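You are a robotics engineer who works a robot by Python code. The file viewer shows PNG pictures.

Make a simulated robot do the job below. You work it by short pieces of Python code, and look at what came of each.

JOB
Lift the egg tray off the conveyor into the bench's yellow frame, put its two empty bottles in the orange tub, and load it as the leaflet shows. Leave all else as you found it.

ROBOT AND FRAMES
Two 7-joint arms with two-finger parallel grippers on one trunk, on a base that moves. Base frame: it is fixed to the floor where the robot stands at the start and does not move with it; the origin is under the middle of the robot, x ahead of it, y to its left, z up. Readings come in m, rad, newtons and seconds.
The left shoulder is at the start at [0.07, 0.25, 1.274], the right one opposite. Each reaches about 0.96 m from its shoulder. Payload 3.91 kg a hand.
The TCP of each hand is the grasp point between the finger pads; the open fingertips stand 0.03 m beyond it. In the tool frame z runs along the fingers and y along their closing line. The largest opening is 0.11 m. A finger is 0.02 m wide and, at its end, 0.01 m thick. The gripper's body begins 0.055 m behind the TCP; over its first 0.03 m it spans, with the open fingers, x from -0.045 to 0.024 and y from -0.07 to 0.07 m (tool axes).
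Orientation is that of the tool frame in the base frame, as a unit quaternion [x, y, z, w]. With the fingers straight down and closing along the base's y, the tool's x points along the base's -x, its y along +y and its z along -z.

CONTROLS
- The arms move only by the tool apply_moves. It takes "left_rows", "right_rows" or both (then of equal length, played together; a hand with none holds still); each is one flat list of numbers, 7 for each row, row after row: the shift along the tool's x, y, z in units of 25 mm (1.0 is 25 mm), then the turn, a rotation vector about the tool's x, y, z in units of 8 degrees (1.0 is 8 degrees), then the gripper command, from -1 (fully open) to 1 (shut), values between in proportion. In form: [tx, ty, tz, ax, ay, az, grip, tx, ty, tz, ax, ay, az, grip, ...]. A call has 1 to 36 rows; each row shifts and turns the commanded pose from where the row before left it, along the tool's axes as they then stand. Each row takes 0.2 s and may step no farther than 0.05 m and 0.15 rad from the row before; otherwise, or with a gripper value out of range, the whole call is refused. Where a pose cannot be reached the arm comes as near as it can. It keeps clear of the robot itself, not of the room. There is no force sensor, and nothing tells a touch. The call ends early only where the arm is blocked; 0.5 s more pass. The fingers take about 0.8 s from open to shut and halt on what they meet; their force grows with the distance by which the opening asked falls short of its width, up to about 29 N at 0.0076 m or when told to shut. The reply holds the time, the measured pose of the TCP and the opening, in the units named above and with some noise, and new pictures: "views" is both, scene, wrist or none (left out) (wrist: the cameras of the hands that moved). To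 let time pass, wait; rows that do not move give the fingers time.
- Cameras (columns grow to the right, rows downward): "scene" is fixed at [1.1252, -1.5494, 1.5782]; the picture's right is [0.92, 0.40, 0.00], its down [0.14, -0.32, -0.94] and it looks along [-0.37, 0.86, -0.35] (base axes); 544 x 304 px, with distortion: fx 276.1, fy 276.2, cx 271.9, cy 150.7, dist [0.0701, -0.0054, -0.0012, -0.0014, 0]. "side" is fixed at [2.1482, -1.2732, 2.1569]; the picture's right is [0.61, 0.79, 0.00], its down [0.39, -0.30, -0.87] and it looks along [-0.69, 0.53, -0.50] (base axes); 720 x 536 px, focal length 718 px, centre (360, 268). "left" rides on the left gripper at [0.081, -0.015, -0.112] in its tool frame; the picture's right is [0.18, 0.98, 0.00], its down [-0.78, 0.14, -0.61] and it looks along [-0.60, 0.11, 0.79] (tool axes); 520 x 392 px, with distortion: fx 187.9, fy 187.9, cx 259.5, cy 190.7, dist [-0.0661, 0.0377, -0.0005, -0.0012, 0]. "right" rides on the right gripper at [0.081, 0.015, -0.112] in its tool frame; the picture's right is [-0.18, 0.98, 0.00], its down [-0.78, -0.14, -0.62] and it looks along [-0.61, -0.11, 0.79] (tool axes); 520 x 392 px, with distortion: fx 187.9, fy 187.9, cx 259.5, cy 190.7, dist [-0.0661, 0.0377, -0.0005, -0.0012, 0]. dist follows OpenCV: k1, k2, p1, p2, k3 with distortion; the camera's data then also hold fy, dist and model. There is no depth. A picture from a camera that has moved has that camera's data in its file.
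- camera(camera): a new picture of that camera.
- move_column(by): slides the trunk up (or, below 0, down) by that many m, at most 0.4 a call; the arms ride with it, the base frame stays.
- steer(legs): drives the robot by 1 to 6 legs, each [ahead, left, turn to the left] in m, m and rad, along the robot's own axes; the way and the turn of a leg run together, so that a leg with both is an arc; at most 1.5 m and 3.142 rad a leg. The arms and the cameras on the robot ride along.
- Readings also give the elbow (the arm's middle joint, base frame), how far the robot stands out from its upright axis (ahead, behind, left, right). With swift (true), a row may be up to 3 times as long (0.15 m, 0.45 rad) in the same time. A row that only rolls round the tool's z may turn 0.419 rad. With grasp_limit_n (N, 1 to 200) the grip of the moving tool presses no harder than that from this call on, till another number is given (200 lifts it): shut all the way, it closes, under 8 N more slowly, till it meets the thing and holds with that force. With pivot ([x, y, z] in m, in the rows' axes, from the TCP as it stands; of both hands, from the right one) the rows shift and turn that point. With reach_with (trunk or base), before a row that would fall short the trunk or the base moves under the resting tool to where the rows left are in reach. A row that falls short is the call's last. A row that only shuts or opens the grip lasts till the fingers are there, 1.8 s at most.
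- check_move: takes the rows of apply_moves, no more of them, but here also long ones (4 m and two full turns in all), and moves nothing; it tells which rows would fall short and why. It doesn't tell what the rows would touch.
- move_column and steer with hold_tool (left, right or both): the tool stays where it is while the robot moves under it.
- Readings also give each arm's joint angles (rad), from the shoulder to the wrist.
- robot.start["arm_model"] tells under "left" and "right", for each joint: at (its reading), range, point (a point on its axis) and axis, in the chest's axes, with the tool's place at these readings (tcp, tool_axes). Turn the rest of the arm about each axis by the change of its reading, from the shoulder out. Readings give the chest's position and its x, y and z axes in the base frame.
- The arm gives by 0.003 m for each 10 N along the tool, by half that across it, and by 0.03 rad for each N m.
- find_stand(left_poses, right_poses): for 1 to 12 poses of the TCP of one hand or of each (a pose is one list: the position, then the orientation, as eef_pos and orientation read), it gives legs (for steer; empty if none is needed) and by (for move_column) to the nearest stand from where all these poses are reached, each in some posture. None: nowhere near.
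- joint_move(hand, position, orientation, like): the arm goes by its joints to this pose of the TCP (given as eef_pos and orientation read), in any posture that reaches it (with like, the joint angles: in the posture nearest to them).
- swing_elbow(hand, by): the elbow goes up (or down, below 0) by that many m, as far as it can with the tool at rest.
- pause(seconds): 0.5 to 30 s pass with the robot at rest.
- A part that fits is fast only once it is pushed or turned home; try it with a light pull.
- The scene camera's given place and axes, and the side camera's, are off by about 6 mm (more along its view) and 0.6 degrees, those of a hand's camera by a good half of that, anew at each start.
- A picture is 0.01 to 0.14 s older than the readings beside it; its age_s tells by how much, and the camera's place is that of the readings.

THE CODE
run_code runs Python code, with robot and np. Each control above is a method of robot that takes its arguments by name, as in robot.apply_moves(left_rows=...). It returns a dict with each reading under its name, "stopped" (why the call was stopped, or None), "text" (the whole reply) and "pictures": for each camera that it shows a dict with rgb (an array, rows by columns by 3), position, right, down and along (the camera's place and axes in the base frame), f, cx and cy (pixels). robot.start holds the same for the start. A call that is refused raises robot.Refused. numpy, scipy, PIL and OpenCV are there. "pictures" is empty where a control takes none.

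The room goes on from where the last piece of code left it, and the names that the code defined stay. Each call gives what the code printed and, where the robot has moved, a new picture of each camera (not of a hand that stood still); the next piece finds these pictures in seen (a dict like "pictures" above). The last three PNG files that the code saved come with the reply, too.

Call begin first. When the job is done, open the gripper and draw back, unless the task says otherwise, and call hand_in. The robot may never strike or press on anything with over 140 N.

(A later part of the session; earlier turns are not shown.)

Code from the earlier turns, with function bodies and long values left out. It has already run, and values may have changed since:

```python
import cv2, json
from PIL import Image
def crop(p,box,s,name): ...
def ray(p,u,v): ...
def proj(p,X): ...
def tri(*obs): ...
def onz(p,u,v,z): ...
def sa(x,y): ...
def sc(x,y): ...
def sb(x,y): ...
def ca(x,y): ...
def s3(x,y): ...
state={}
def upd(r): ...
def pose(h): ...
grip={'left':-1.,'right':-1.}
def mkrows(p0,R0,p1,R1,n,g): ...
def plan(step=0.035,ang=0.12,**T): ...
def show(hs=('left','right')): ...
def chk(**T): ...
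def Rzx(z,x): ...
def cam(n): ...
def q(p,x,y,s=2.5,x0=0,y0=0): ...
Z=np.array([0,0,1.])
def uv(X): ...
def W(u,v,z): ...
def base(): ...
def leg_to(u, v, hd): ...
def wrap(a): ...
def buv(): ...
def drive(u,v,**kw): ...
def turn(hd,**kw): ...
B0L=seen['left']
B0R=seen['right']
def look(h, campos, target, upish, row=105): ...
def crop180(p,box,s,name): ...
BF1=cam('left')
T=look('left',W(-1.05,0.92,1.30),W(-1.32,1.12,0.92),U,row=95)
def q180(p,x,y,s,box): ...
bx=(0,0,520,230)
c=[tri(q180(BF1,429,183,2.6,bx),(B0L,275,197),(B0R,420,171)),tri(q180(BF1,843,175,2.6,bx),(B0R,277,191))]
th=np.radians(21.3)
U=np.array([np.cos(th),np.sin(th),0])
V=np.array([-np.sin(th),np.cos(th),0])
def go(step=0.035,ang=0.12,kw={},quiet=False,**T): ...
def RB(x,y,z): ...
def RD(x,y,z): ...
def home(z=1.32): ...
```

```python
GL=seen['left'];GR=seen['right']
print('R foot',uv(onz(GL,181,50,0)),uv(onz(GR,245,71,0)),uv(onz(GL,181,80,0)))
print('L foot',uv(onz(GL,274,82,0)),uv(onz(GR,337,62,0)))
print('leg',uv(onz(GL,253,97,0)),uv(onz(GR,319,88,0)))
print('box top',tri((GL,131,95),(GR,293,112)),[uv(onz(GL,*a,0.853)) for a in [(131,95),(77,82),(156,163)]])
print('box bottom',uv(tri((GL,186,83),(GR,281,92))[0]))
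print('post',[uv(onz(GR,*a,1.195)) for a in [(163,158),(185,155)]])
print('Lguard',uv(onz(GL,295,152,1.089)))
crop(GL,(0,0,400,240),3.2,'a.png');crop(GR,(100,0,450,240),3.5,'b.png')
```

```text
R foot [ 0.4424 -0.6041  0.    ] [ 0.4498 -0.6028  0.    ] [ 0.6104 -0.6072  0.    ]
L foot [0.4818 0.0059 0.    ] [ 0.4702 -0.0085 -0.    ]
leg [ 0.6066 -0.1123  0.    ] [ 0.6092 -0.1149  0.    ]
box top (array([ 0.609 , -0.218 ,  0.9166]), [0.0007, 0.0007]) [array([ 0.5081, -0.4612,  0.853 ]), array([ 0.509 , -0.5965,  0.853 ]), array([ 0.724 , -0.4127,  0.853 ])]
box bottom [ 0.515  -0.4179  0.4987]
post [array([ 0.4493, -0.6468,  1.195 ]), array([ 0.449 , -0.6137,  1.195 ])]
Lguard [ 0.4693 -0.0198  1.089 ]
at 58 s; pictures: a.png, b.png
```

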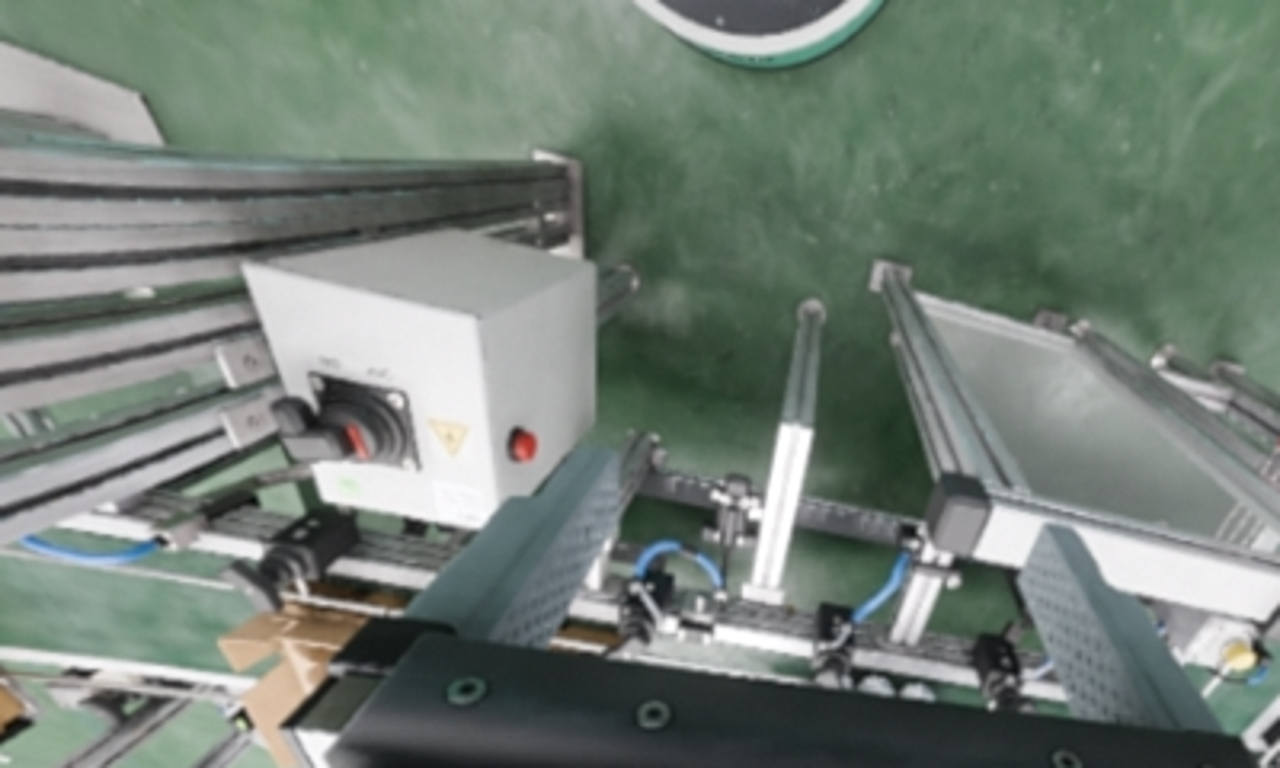

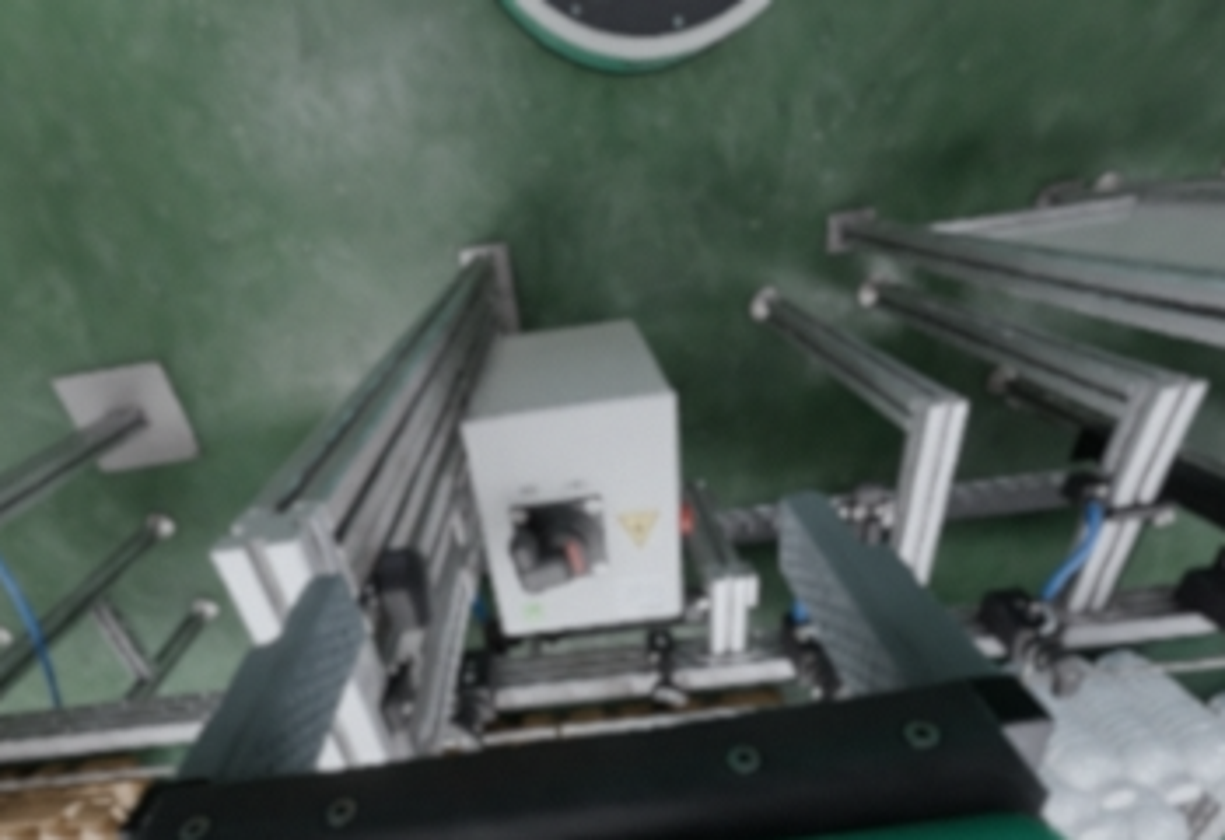

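```python
turn(0);drive(0.18,-0.30);drive(0.295,-0.30);show()
```

```text
turn None [-0.0466 -0.3286 -0.1006]
drive None [ 0.1793 -0.3001 -0.1579]
drive None [ 0.2972 -0.2971 -0.1579]
left [0.7402, 0.1799, 1.319] [-0.184, 0.983, -0.002, 0.0] open 0.1099 elb [0.5004, 0.462, 1.469] q [1.452, 0.888, -1.384, 2.201, -1.578, 1.686, -1.84]
right [0.8878, -0.193, 1.318] [-0.185, 0.983, 0.0, -0.002] open 0.11 elb [0.8932, -0.5563, 1.4325] q [1.318, 0.874, -1.229, 2.196, -1.618, 1.782, -1.857]
base [0.3848, -0.1689, 0.369] chest [0.3897, -0.1675, 1.495] out [0.508, 0.29, 0.622, 0.622] t 63.1
at 63 s; pictures: scene, right, left, side
```

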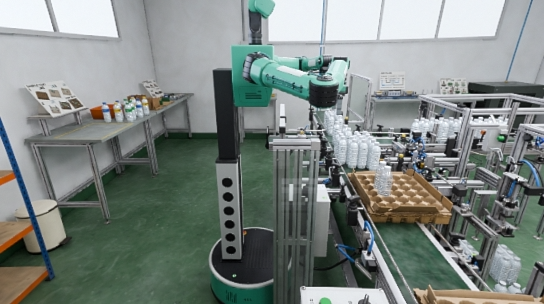

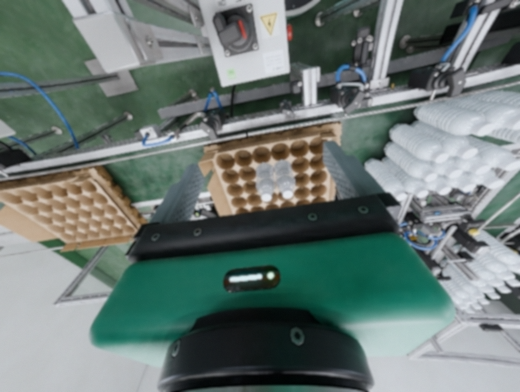

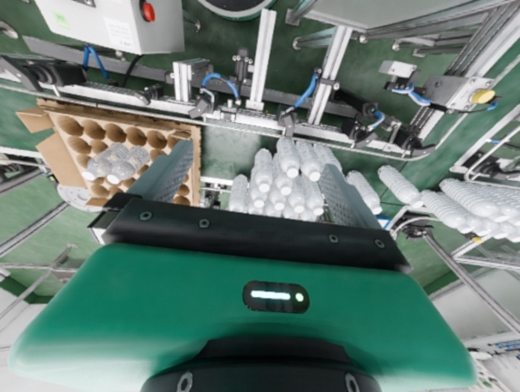

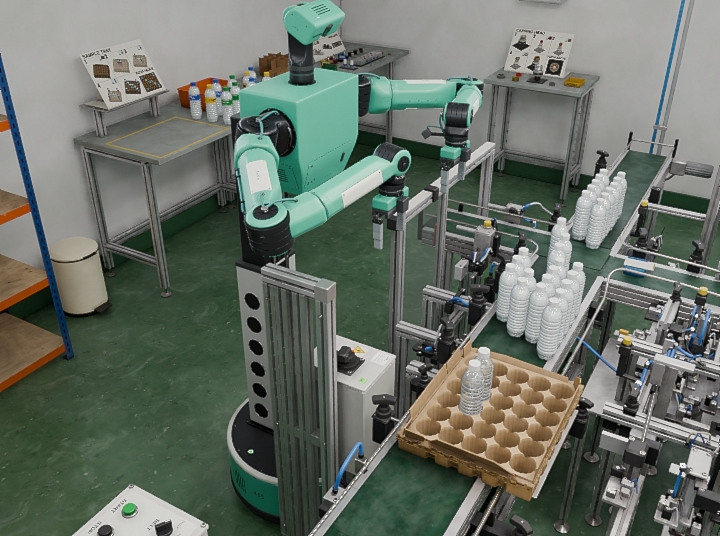

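```python
go(right=(W(0.82,-0.70,1.36),None))
T=look('left',W(0.90,-0.40,1.24),W(1.07,-0.45,0.87),-U,row=100)
print(uv(T[0]));chk(left=T)
go(left=T);show()
T1=cam('left');crop180(T1,(60,0,460,230),3.4,'a.png')
```

```text
right at [ 0.8204 -0.6983  1.3601] err [0.0004 0.0017 0.0001] 0.16 open 0.11
[ 1.004  -0.4128  1.1486]
every row is in reach
left at [ 1.0015 -0.4155  1.15  ] err [-0.0025 -0.0027  0.0014] 0.62 open 0.1099
left [1.084, -0.0233, 1.15] [-0.102, 0.987, -0.034, 0.116] open 0.1099 elb [0.7307, 0.1929, 1.3829] q [1.29, -0.037, -1.532, 0.979, -1.951, 1.232, -2.255]
right [1.0183, -0.3526, 1.3603] [-0.185, 0.983, 0.001, -0.002] open 0.11 elb [0.8257, -0.6616, 1.465] q [1.333, 1.194, -1.122, 1.922, -1.578, 1.813, -2.436]
base [0.3846, -0.169, 0.369] chest [0.3924, -0.1727, 1.4953] out [0.739, 0.29, 0.307, 0.7] t 68.7
at 69 s; pictures: scene, right, left, side, a.png
```

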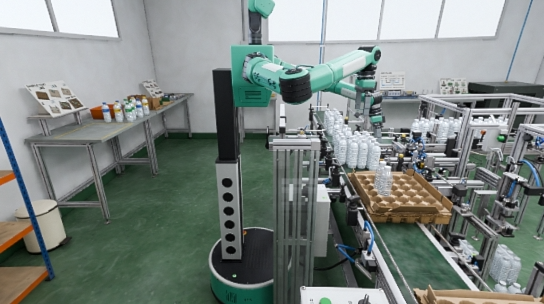

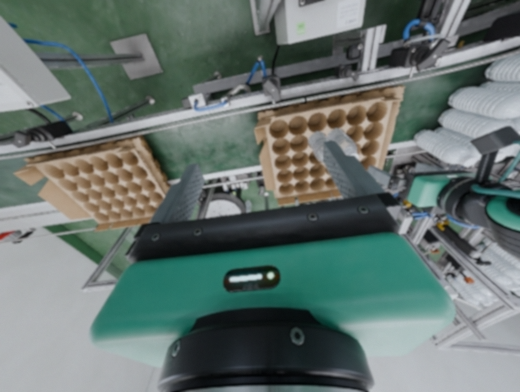

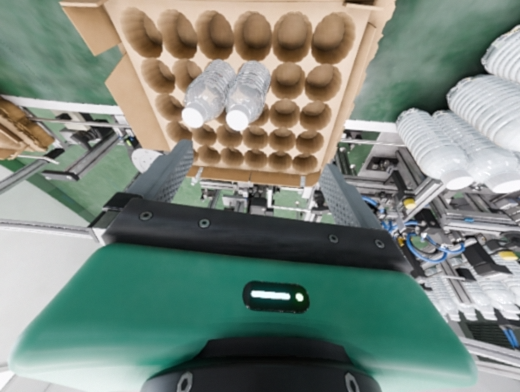

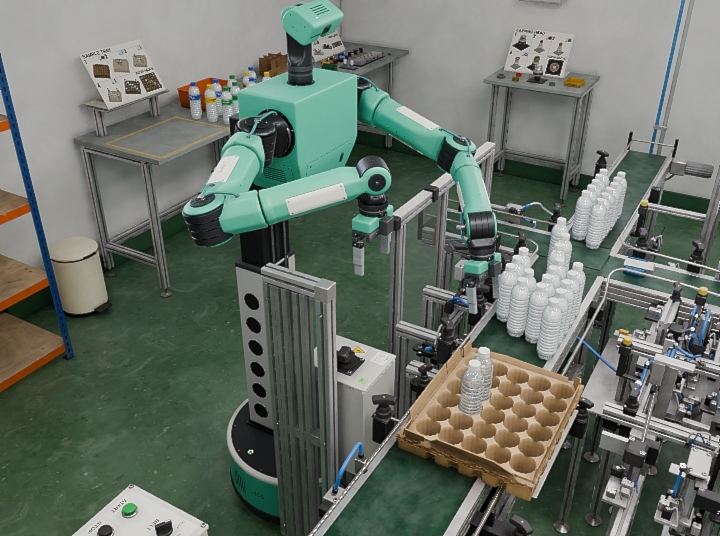

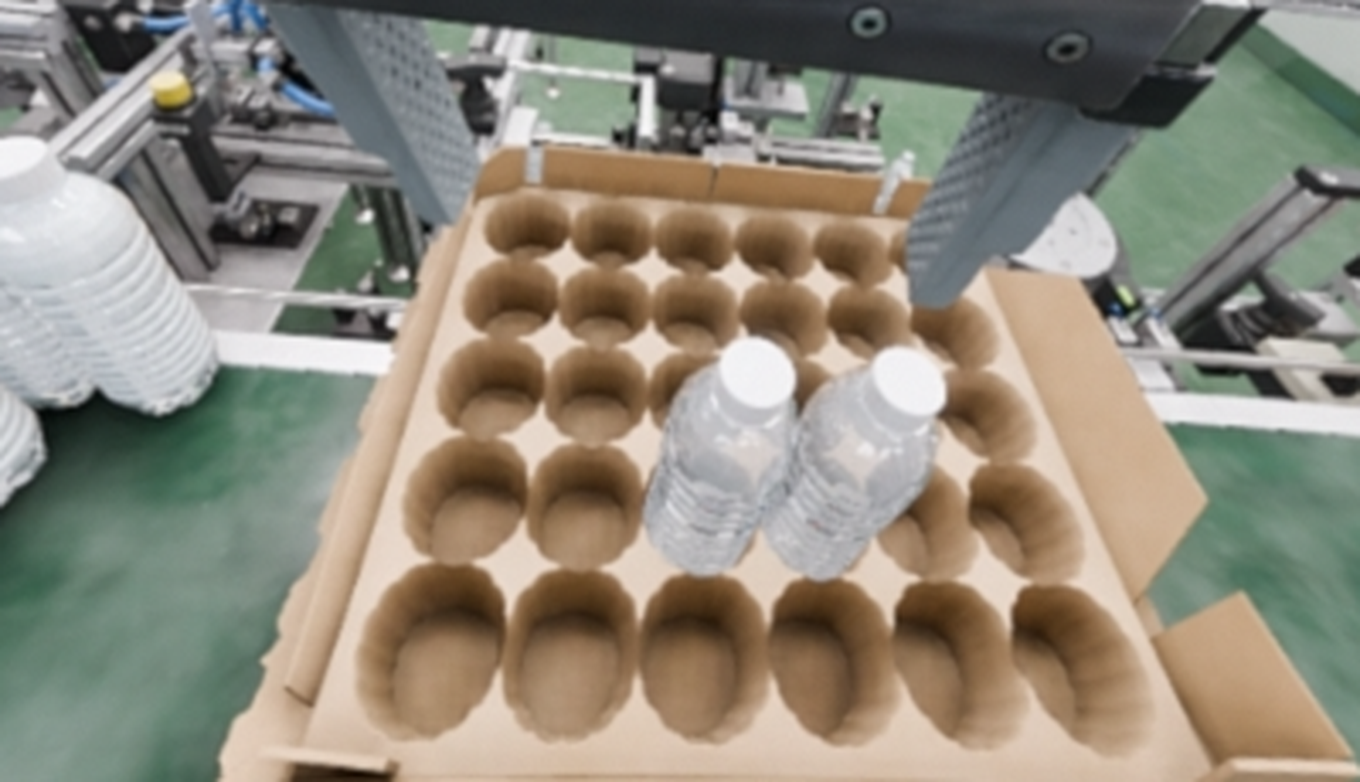

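```python
T=look('left',W(0.90,-0.40,1.20),W(0.96,-0.42,0.87),-U,row=100)
print(uv(T[0]));go(left=T)
T2=cam('left');crop180(T2,(60,0,460,230),3.4,'a.png')
T=look('left',W(0.80,-0.36,1.13),W(0.96,-0.42,0.87),-U,row=90)
print(uv(T[0]));go(left=T)
T3=cam('left');crop180(T3,(60,0,460,230),3.4,'b.png')
T=look('left',W(0.90,-0.22,1.20),W(1.02,-0.30,0.87),-U,row=90)
print(uv(T[0]));go(left=T)
T4=cam('left');crop180(T4,(60,0,460,230),3.4,'c.png')
```

```text
[ 0.9782 -0.4074  1.0852]
left at [ 0.9818 -0.4056  1.0852] err [ 0.0037  0.0018 -0.    ] 0.76 open 0.1099
[ 0.917  -0.3773  1.0569]
left at [ 0.9159 -0.3779  1.0585] err [-0.0011 -0.0006  0.0016] 0.33 open 0.1099
[ 0.9997 -0.2432  1.1059]
left at [ 0.9994 -0.2408  1.1042] err [-0.0003  0.0024 -0.0017] 0.45 open 0.1099
at 74 s; pictures: scene, left, side, a.png, b.png, c.png
```

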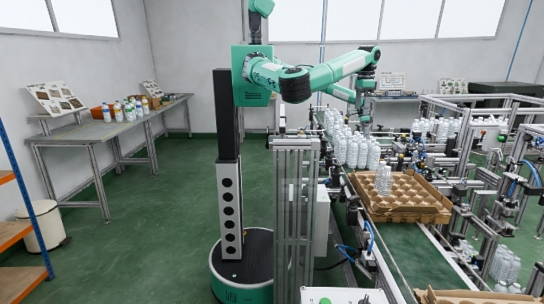

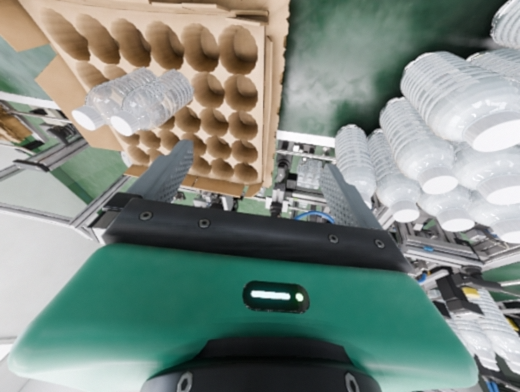

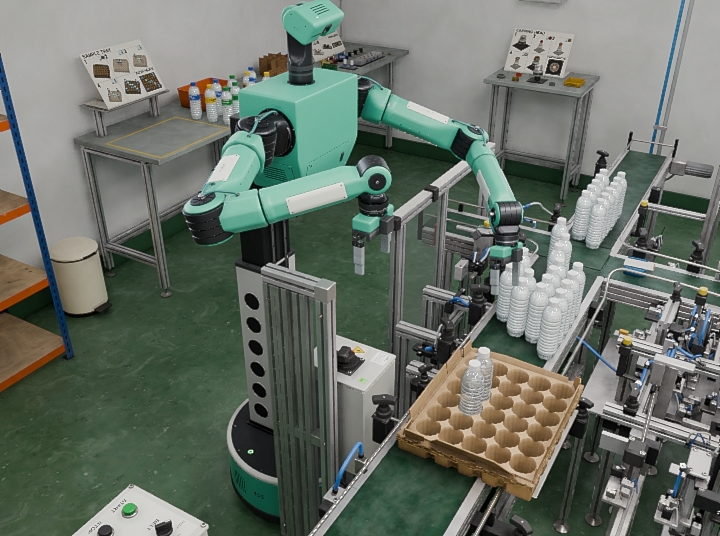

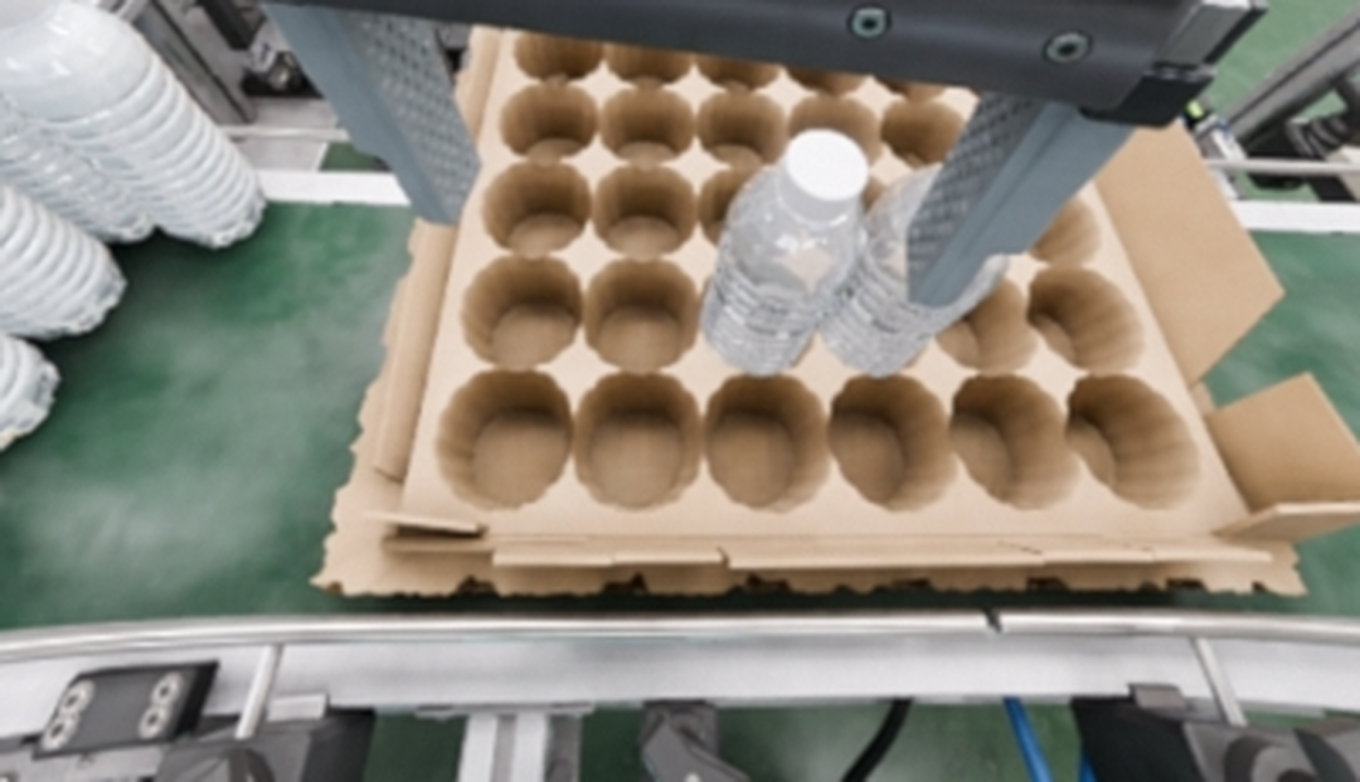

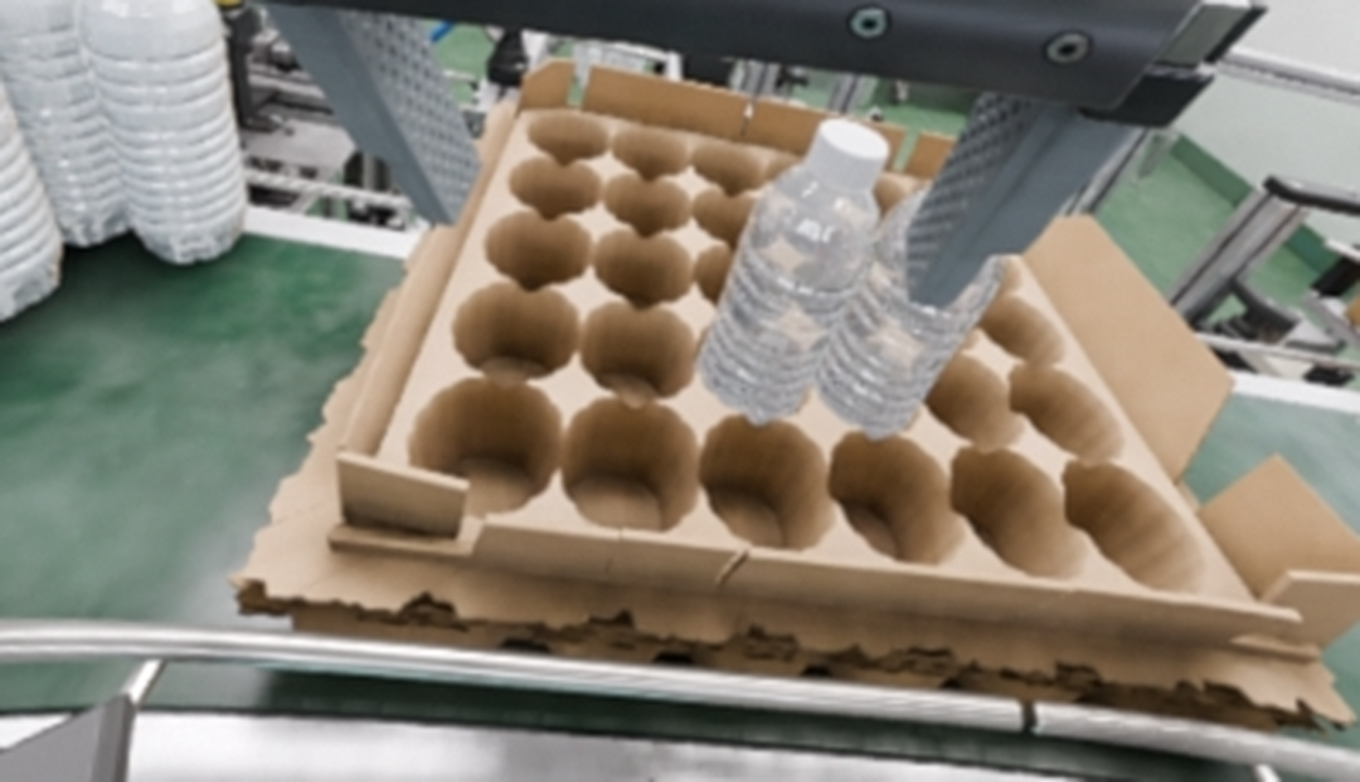

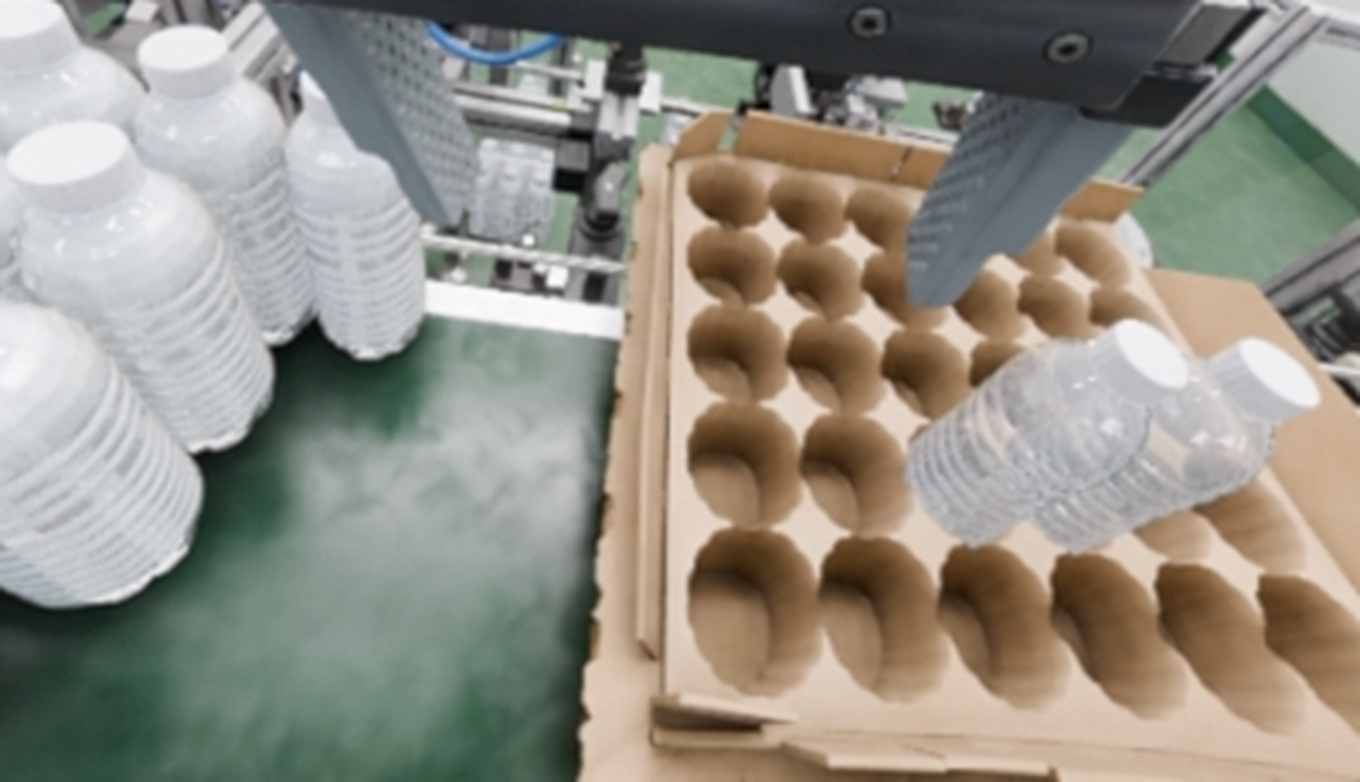

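```python
bx=(60,0,460,230)
def t(p,x,y): return q180(p,x,y,3.4,bx)
def tr(nm,*o):
    X,e=tri(*o);print(nm,uv(X),e);return X
tr('wall top L',t(T2,495,562),t(T3,487,525))
tr('wall slit',t(T2,728,562),t(T3,745,553),t(T4,1055,772))
tr('wall top R',t(T2,1270,556),t(T3,1300,615))
tr('corner flap TL',t(T1,265,752),t(T2,368,516),t(T3,338,455),t(T4,660,697))
tr('corner flap TR',t(T1,393,765),t(T2,484,528),t(T3,466,485),t(T4,795,716))
tr('outer corner NL',t(T2,312,582),t(T3,230,580))
tr('outer corner NR',t(T2,1305,595),t(T3,1355,722))
tr('Rflap near top',t(T1,1208,498),t(T2,1284,292),t(T3,1235,380))
tr('Rflap near bot',t(T1,1138,600),t(T2,1190,386),t(T3,1176,482))
tr('Rflap far top',t(T1,1078,277),t(T3,1088,217),t(T4,1255,283))
tr('Rsmall top',t(T1,1241,592),t(T2,1308,374),t(T3,1277,455))
tr('Rsmall bot',t(T1,1152,638),t(T2,1205,415),t(T3,1200,510))
tr('Lflap near top',t(T1,286,688),t(T2,375,466),t(T4,640,637))
tr('Lflap near bot',t(T1,312,706),t(T2,402,480),t(T4,657,657))
tr('far wall top',t(T1,545,147),t(T3,590,67),t(T4,745,112))
tr('far wall bot',t(T1,541,186),t(T3,581,110),t(T4,733,155))
tr('rail slit',t(T2,992,620),t(T3,1030,715))
tr('rail sup',t(T2,272,645),t(T3,155,660))
tr('capA',t(T1,756,372),t(T2,826,165),t(T3,853,142),t(T4,1150,355))
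tr('capB',t(T1,908,380),t(T4,1278,374))
tr('cup00/01',t(T1,503,645),t(T2,573,440),t(T3,562,450),t(T4,820,610))
tr('cup10/11',t(T1,527,500),t(T2,583,312),t(T3,580,335),t(T4,802,468))
tr('cup01 bottom',t(T1,570,672),t(T2,636,465))
tr('belt edge',t(T1,218,362),t(T2,268,200),t(T3,245,235))
def ortho(p,z,u0,u1,v0,v1,res=0.0005,name=None,grid=0.05):
    # picture: u increases upward, v increases to the left
    us=np.arange(u1,u0,-res*np.sign(u1-u0));vs=np.arange(v1,v0,-res*np.sign(v1-v0))
    uu,vv=np.meshgrid(us,vs,indexing='ij')
    X=uu[...,None]*U+vv[...,None]*V+z*Z
    px=proj(p,X.reshape(-1,3)).reshape(len(us),len(vs),2).astype(np.float32)
    im=cv2.remap(np.ascontiguousarray(p['rgb']),px[...,0],px[...,1],cv2.INTER_CUBIC)
    if grid:
        for a in np.arange(np.ceil(min(u0,u1)/grid)*grid,max(u0,u1),grid):
            y=int(round(abs(u1-a)/res));cv2.line(im,(0,y),(im.shape[1],y),(255,0,0),1);cv2.putText(im,'%.2f'%a,(2,y-2),0,0.45,(255,0,0),1)
        for a in np.arange(np.ceil(min(v0,v1)/grid)*grid,max(v0,v1),grid):
            x=int(round(abs(v1-a)/res));cv2.line(im,(x,0),(x,im.shape[0]),(255,0,0),1);cv2.putText(im,'%.2f'%a,(x+2,12),0,0.45,(255,0,0),1)
    if name: Image.fromarray(im).save(name)
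    return im
```

```text
wall top L [ 0.9129 -0.348   0.898 ] [0.0006, 0.0006]
wall slit [ 0.913  -0.4393  0.9006] [0.0003, 0.0009, 0.0008]
wall top R [ 0.9161 -0.6693  0.8987] [0.0001, 0.0001]
corner flap TL [ 0.9301 -0.2904  0.8899] [0.0017, 0.0017, 0.0033, 0.0027]
corner flap TR [ 0.9252 -0.3397  0.8954] [0.0013, 0.0011, 0.0021, 0.0006]
outer corner NL [ 0.9065 -0.2629  0.8535] [0.001, 0.001]
outer corner NR [ 0.9045 -0.719   0.8504] [0.0004, 0.0004]
Rflap near top [ 1.0322 -0.745   0.9034] [0.0008, 0.0004, 0.0008]
Rflap near bot [ 0.9958 -0.7115  0.8551] [0.0012, 0.0011, 0.0005]
Rflap far top [ 1.1761 -0.7389  0.9089] [0.0014, 0.0035, 0.0024]
Rsmall top [ 0.992  -0.7393  0.8953] [0.0004, 0.0002, 0.0005]
Rsmall bot [ 0.9786 -0.7068  0.8601] [0.0002, 0.0007, 0.0008]
Lflap near top [ 0.9497 -0.2831  0.8697] [0.0011, 0.001, 0.0002]
Lflap near bot [ 0.9454 -0.293   0.8585] [0.0009, 0.001, 0.0003]
far wall top [ 1.2765 -0.3435  0.896 ] [0.0001, 0.0013, 0.0012]
far wall bot [ 1.2633 -0.3427  0.8627] [0.002, 0.0018, 0.0014]
rail slit [ 0.892  -0.5685  0.8462] [0.0007, 0.0007]
rail sup [ 0.8856 -0.2532  0.8509] [0.0012, 0.0012]
capA [ 1.0312 -0.4672  1.0078] [0.0007, 0.0012, 0.0014, 0.0015]
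capB [ 1.0299 -0.5303  1.0102] [0.0009, 0.0009]
cup00/01 [ 0.9656 -0.3709  0.8608] [0.0009, 0.0007, 0.0005, 0.0007]
cup10/11 [ 1.0295 -0.3708  0.8617] [0.0006, 0.0002, 0.0008, 0.0011]
cup01 bottom [ 0.9671 -0.4029  0.7876] [0.0017, 0.0017]
belt edge [ 1.1326 -0.1321  0.7882] [0.0017, 0.0016, 0.0032]
at 74 s; pictures: none, as the robot has not moved
```

```python
ortho(T1,0.860,0.85,1.32,-0.80,-0.2,name='a.png');ortho(T2,0.860,0.82,1.2,-0.80,-0.2,name='b.png')
crop(seen['side'],(385,335,595,510),6,'c.png')
```

```text
at 74 s; pictures: a.png, b.png, c.png
```

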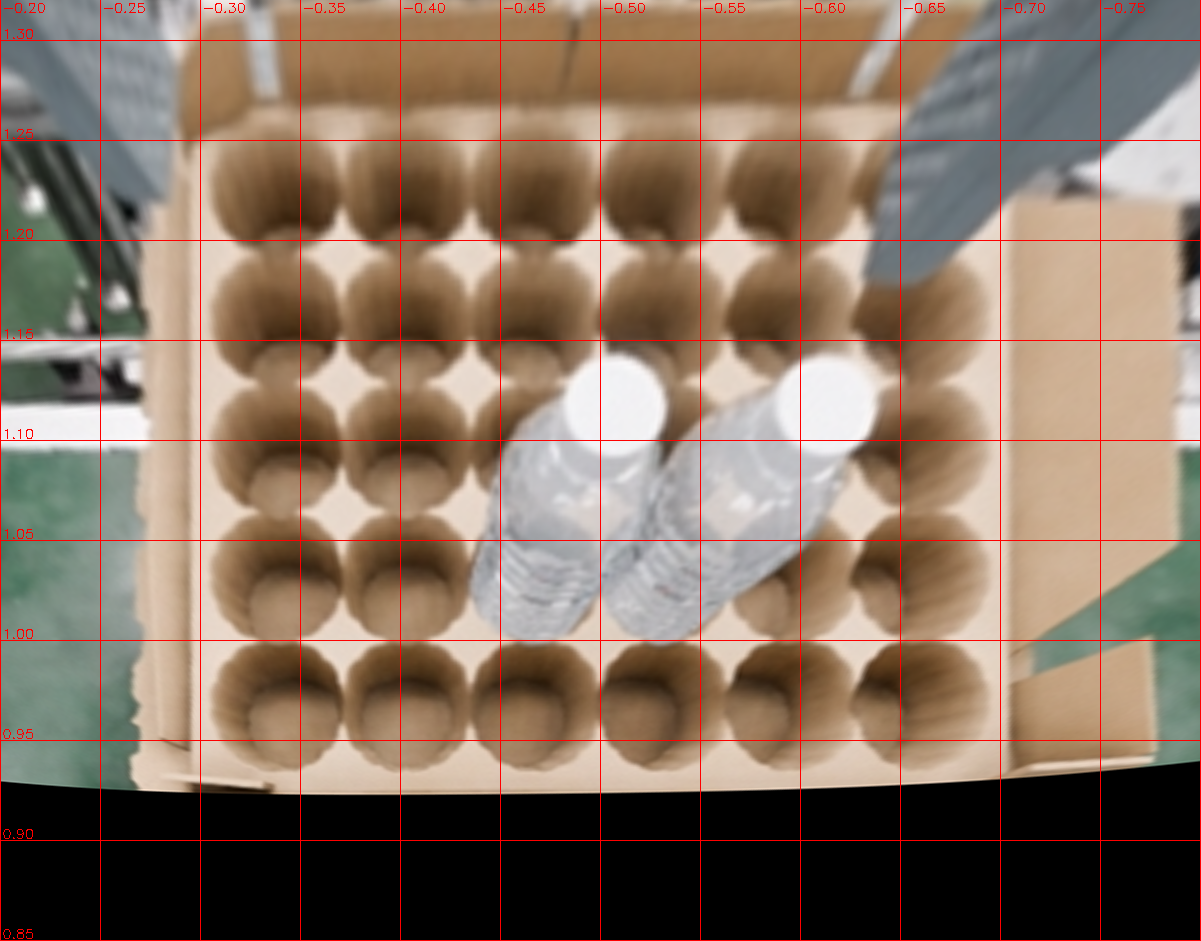

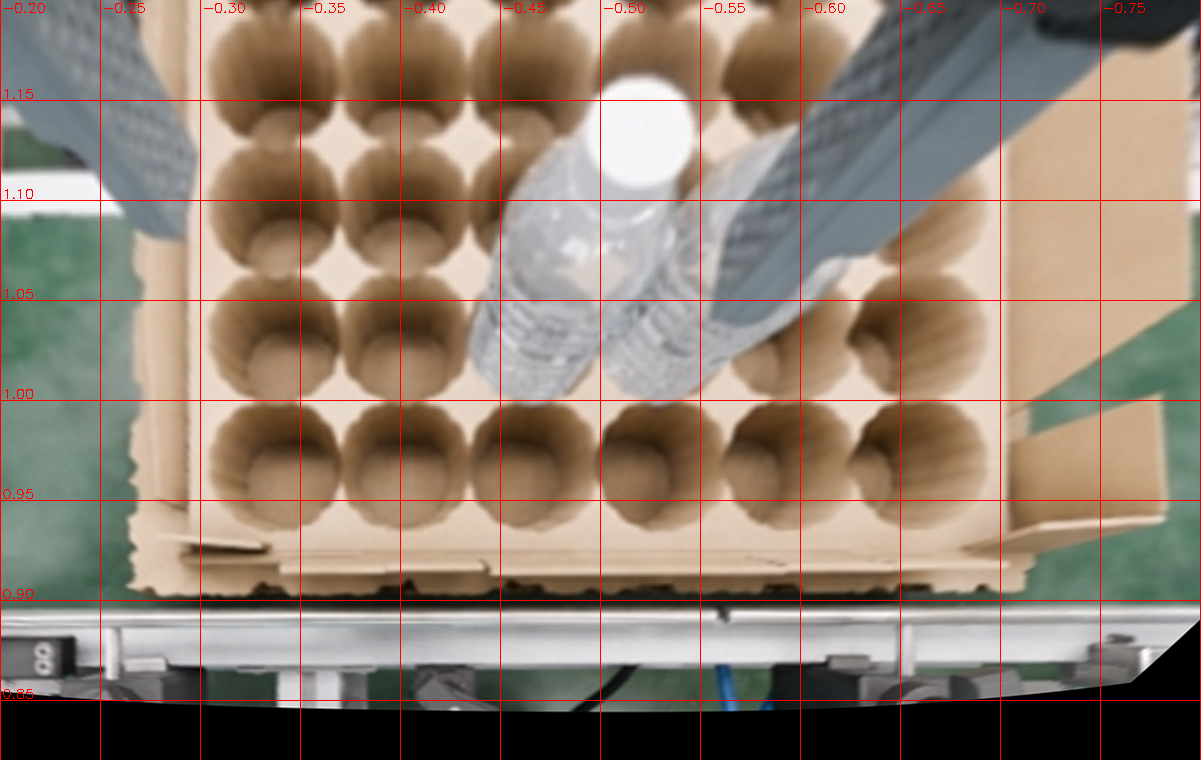

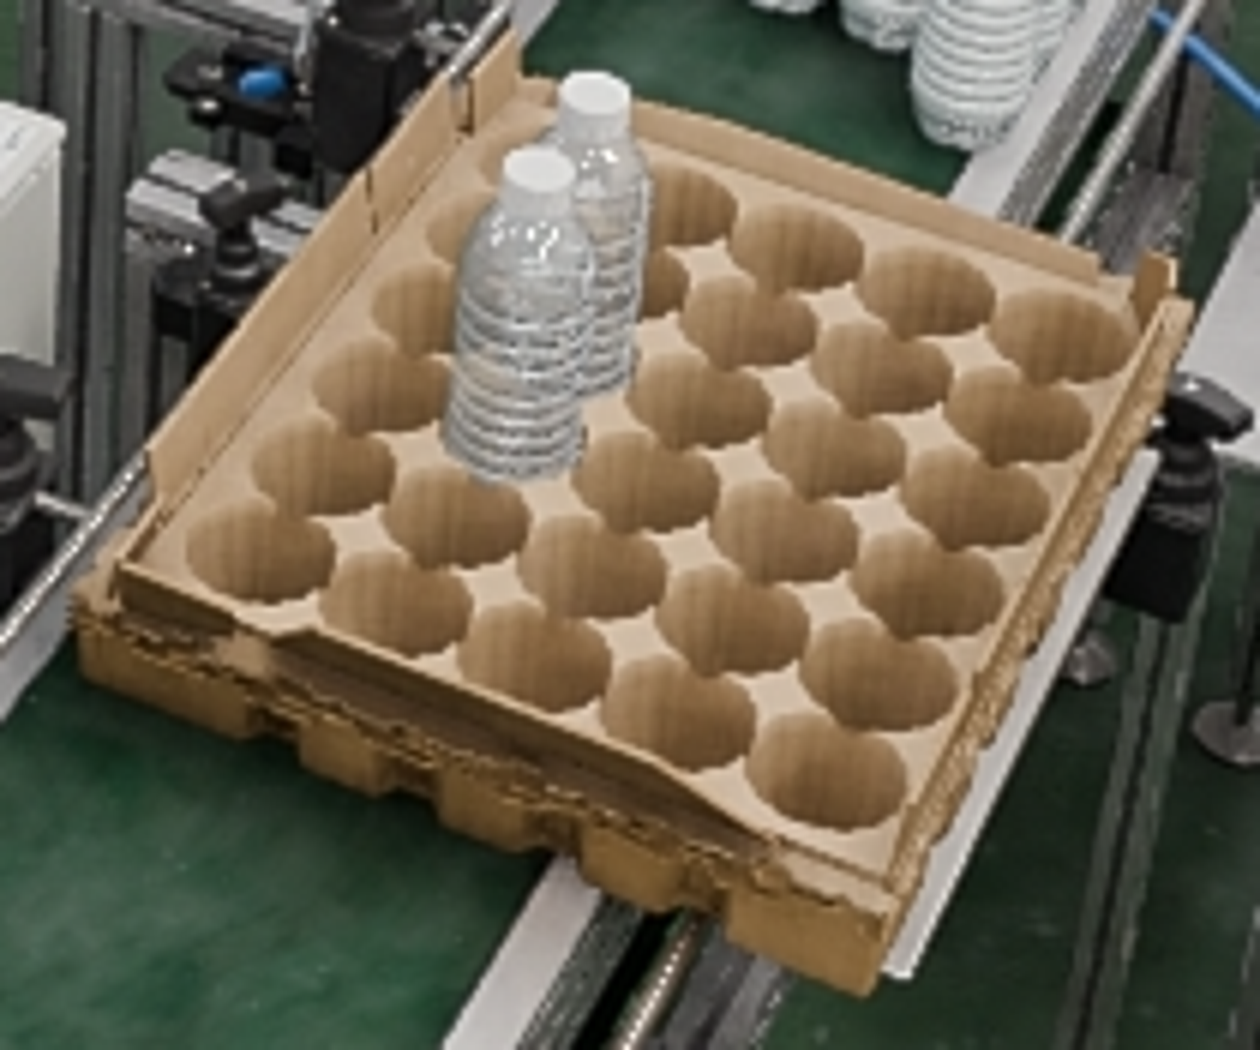

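```python
def segdist(a,b,lo,hi):
    s=np.linspace(0,1,41)[:,None];p=a+(b-a)*s
    d=np.maximum(np.maximum(lo-p,p-hi),0);return float(np.linalg.norm(d,axis=1).min())
def armpts(h):
    c=np.array(state['chest position']);A=np.array(state['chest axes'])
    sh=c+0.0653*A[0]+(0.25 if h=='left' else -0.25)*A[1]
    p,R=pose(h);return uv(sh),uv(state[h+'_elbow']),uv(p-0.19*R.apply([0,0,1]))
def clr():
    for h,lo,hi in (('right',[0.445,-0.655,0],[0.70,-0.605,1.2]),('left',[0.465,-0.025,0],[0.53,0.8,1.095])):
        s,e,w=armpts(h);print(h,'sh',s,'elb',e,'wr',w,'axis-to-guard %.3f %.3f'%(segdist(s,e,np.array(lo),np.array(hi)),segdist(e,w,np.array(lo),np.array(hi))),'q',state[h+'_joint angles'])
def roll(h,a):
    n=int(np.ceil(abs(a)/0.3));r=upd(robot.apply_moves(**{h+'_rows':[0,0,0,0,0,float(a/n/np.radians(8)),grip[h]]*n}))
    print([l for l in r['text'].split('\n') if 'reach' in l or 'allow' in l]);return r
def g_of(w): return float(np.clip(1-2*w/0.11,-1,1))
go(left=(W(0.90,-0.30,1.20),Rzx(-Z,-U)))
roll('right',np.radians(270));clr()
lean=np.radians(13)
RG=Rzx(U*np.sin(lean)-Z*np.cos(lean),-V)
print(uv(pose('right')[1].apply([1,0,0])))
```

```text
left at [ 0.8979 -0.3018  1.1991] err [-0.0021 -0.0018 -0.0009] 0.12 open 0.1099
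["right joints allow a turn about the tool's z of: [0.698, -5.236]"]
right sh [ 0.3669 -0.5511  1.5019] elb [ 0.5271 -0.9143  1.4658] wr [ 0.82   -0.7004  1.5502] axis-to-guard 0.291 0.342 q [1.285, 1.194, -1.08, 1.922, -1.592, 1.812, 2.274]
left sh [ 0.3667 -0.0511  1.5026] elb [0.7481 0.039  1.4229] wr [ 0.8977 -0.3015  1.3881] axis-to-guard 0.366 0.394 q [1.368, 0.272, -1.576, 1.491, -1.766, 1.496, -1.916]
[-0.0019 -1.     -0.0044]
at 79 s; pictures: scene, right, left, side
```

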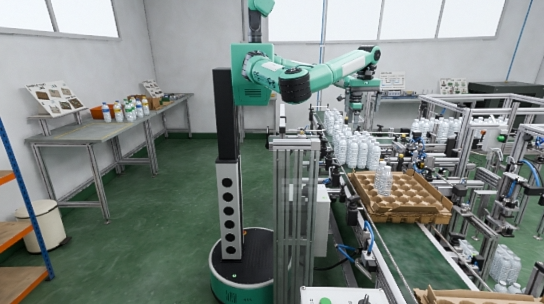

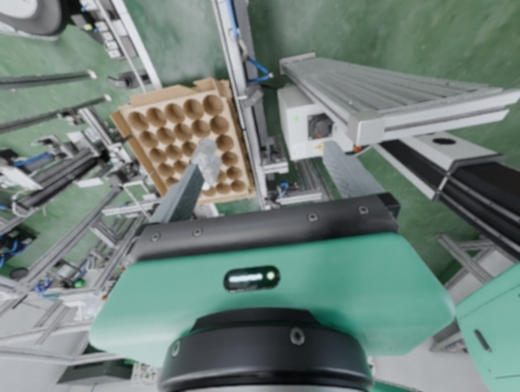

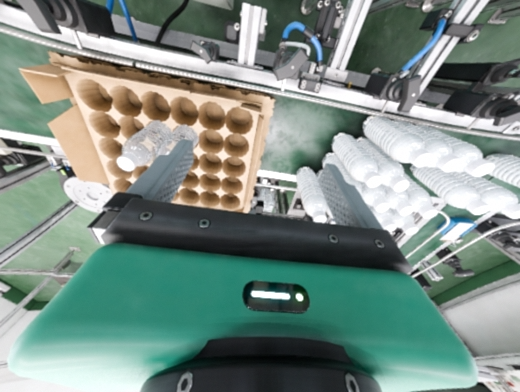

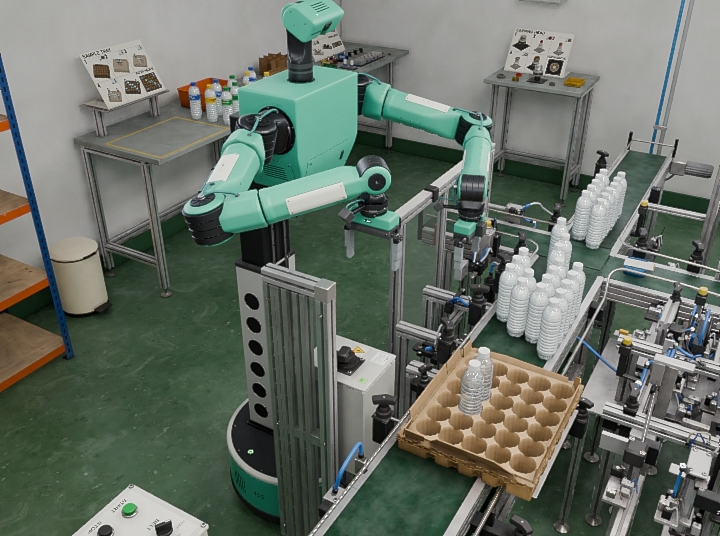

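```python
zt=RG.apply([0,0,1])
GLp=W(0.9165,-0.378,0.893);GRp=W(0.918,-0.585,0.893)
grip['left']=grip['right']=g_of(0.04)
go(left=(GLp-zt*0.25,RG),right=(GRp-zt*0.32,RG));clr()
r=upd(robot.swing_elbow(hand='right',by=0.1));clr()
go(right=(GRp-zt*0.22,RG));clr()
```

```text
left at [ 0.8626 -0.3785  1.1353] err [ 0.0024 -0.0005 -0.0013] 0.37 open 0.0401
right at [ 0.847  -0.5847  1.2053] err [0.0009 0.0003 0.0005] 0.53 open 0.0401
right sh [ 0.3679 -0.5503  1.4937] elb [ 0.5736 -0.8755  1.385 ] wr [ 0.8057 -0.5846  1.3908] axis-to-guard 0.245 0.193 q [1.063, 1.002, -1.225, 2.014, -2.033, 1.477, 2.534]
left sh [ 0.3677 -0.0503  1.4944] elb [ 0.7375 -0.0159  1.3444] wr [ 0.8206 -0.3792  1.3206] axis-to-guard 0.309 0.324 q [1.183, 0.133, -1.538, 1.541, -2.178, 1.508, -0.152]
right sh [ 0.3672 -0.5516  1.4927] elb [ 0.5944 -0.8767  1.4911] wr [ 0.8045 -0.587   1.3874] axis-to-guard 0.292 0.214 q [1.571, 1.012, -1.861, 2.014, -1.899, 1.203, 2.651]
left sh [ 0.3671 -0.0516  1.4934] elb [ 0.7376 -0.0161  1.3427] wr [ 0.8196 -0.3807  1.3209] axis-to-guard 0.308 0.323 q [1.176, 0.131, -1.532, 1.538, -2.185, 1.511, -0.161]
right at [ 0.8702 -0.5835  1.1098] err [0.0017 0.0015 0.0024] 0.47 open 0.0401
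right sh [ 0.3686 -0.5502  1.4889] elb [ 0.6235 -0.8532  1.4503] wr [ 0.826  -0.583   1.2946] axis-to-guard 0.273 0.152 q [1.45, 0.916, -1.937, 1.859, -2.023, 1.038, 2.677]
left sh [ 0.3685 -0.0502  1.4896] elb [ 0.7373 -0.0164  1.3373] wr [ 0.8222 -0.379   1.3225] axis-to-guard 0.303 0.319 q [1.185, 0.133, -1.527, 1.546, -2.18, 1.52, -0.157]
at 85 s; pictures: scene, right, left, side
```

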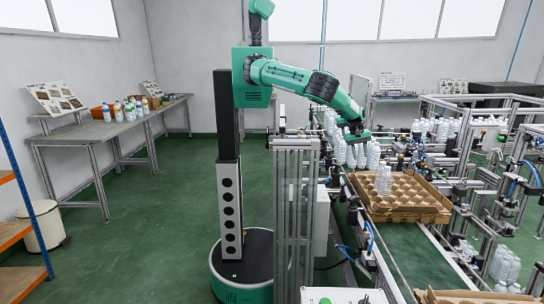

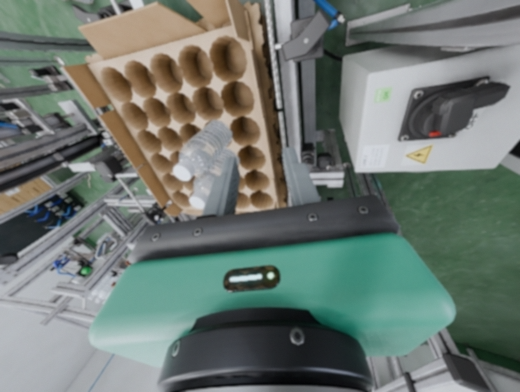

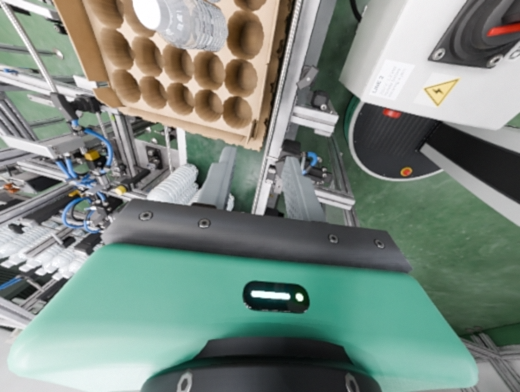

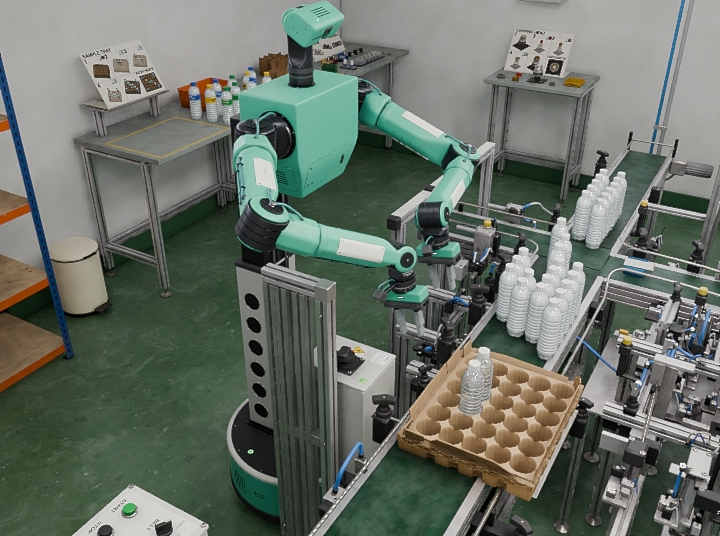

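```python
r=upd(robot.swing_elbow(hand='right',by=0.05));clr()
go(left=(GLp-zt*0.15,RG),right=(GRp-zt*0.15,RG),step=0.025);clr()
go(left=(GLp-zt*0.08,RG),right=(GRp-zt*0.08,RG),step=0.02);clr()
A1=cam('left');A2=cam('right')
def mark(p,pts,box,s,name,lines=()):
    x0,y0,x1,y1=box
    im=np.array(Image.fromarray(p['rgb'][y0:y1,x0:x1]).resize((int((x1-x0)*s),int((y1-y0)*s)),Image.BICUBIC))
    f=lambda X:((proj(p,X)-[x0,y0]+.5)*s-.5)
    if len(pts):
        for a in f(pts): cv2.circle(im,(int(a[0]),int(a[1])),4,(255,0,0),-1)
    for A,B in lines:
        P_=f(np.linspace(A,B,20)).astype(np.int32);cv2.polylines(im,[P_],False,(0,0,255),1)
    Image.fromarray(im).save(name)
wl=[(W(0.913,-0.348,0.899),W(0.916,-0.669,0.899))]
mark(A1,[GLp,GLp+zt*0.03],(130,0,400,230),4,'a.png',wl);mark(A2,[GRp,GRp+zt*.03],(130,0,400,230),4,'b.png',wl)
```

```text
right sh [ 0.3679 -0.5513  1.4951] elb [ 0.6413 -0.8385  1.4955] wr [ 0.8258 -0.5833  1.2948] axis-to-guard 0.295 0.157 q [1.616, 0.853, -2.18, 1.852, -1.977, 0.906, 2.751]
left sh [ 0.3678 -0.0513  1.4958] elb [ 0.7359 -0.0146  1.3426] wr [ 0.8209 -0.3791  1.3237] axis-to-guard 0.308 0.322 q [1.178, 0.131, -1.534, 1.538, -2.185, 1.51, -0.159]
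left at [ 0.8831 -0.3782  1.0385] err [ 0.0004 -0.0002 -0.0007] 0.18 open 0.0401
right at [ 0.8853 -0.584   1.0395] err [0.0011 0.001  0.0003] 0.26 open 0.0401
right sh [ 0.3683 -0.5513  1.4916] elb [ 0.6485 -0.8247  1.436 ] wr [ 0.842  -0.5834  1.2245] axis-to-guard 0.265 0.121 q [1.398, 0.81, -2.053, 1.696, -2.053, 0.88, 2.705]
left sh [ 0.3681 -0.0513  1.4923] elb [ 0.7184 -0.03    1.3036] wr [ 0.8399 -0.3785  1.2235] axis-to-guard 0.273 0.281 q [1.077, 0.091, -1.606, 1.335, -2.267, 1.328, -0.227]
left at [ 0.8978 -0.379   0.9714] err [-0.0007 -0.001   0.0005] 0.18 open 0.0401
right at [ 0.898  -0.5841  0.9722] err [-0.002   0.0009  0.0013] 0.12 open 0.0401
right sh [ 0.3682 -0.5507  1.4958] elb [ 0.6656 -0.8023  1.3955] wr [ 0.8554 -0.584   1.1574] axis-to-guard 0.236 0.097 q [1.267, 0.719, -2.044, 1.501, -2.07, 0.775, 2.669]
left sh [ 0.368  -0.0507  1.4965] elb [ 0.707  -0.0606  1.2797] wr [ 0.8546 -0.3793  1.1564] axis-to-guard 0.253 0.258 q [1.002, 0.021, -1.642, 1.11, -2.297, 1.182, -0.304]
at 90 s; pictures: scene, right, left, side, a.png, b.png
```

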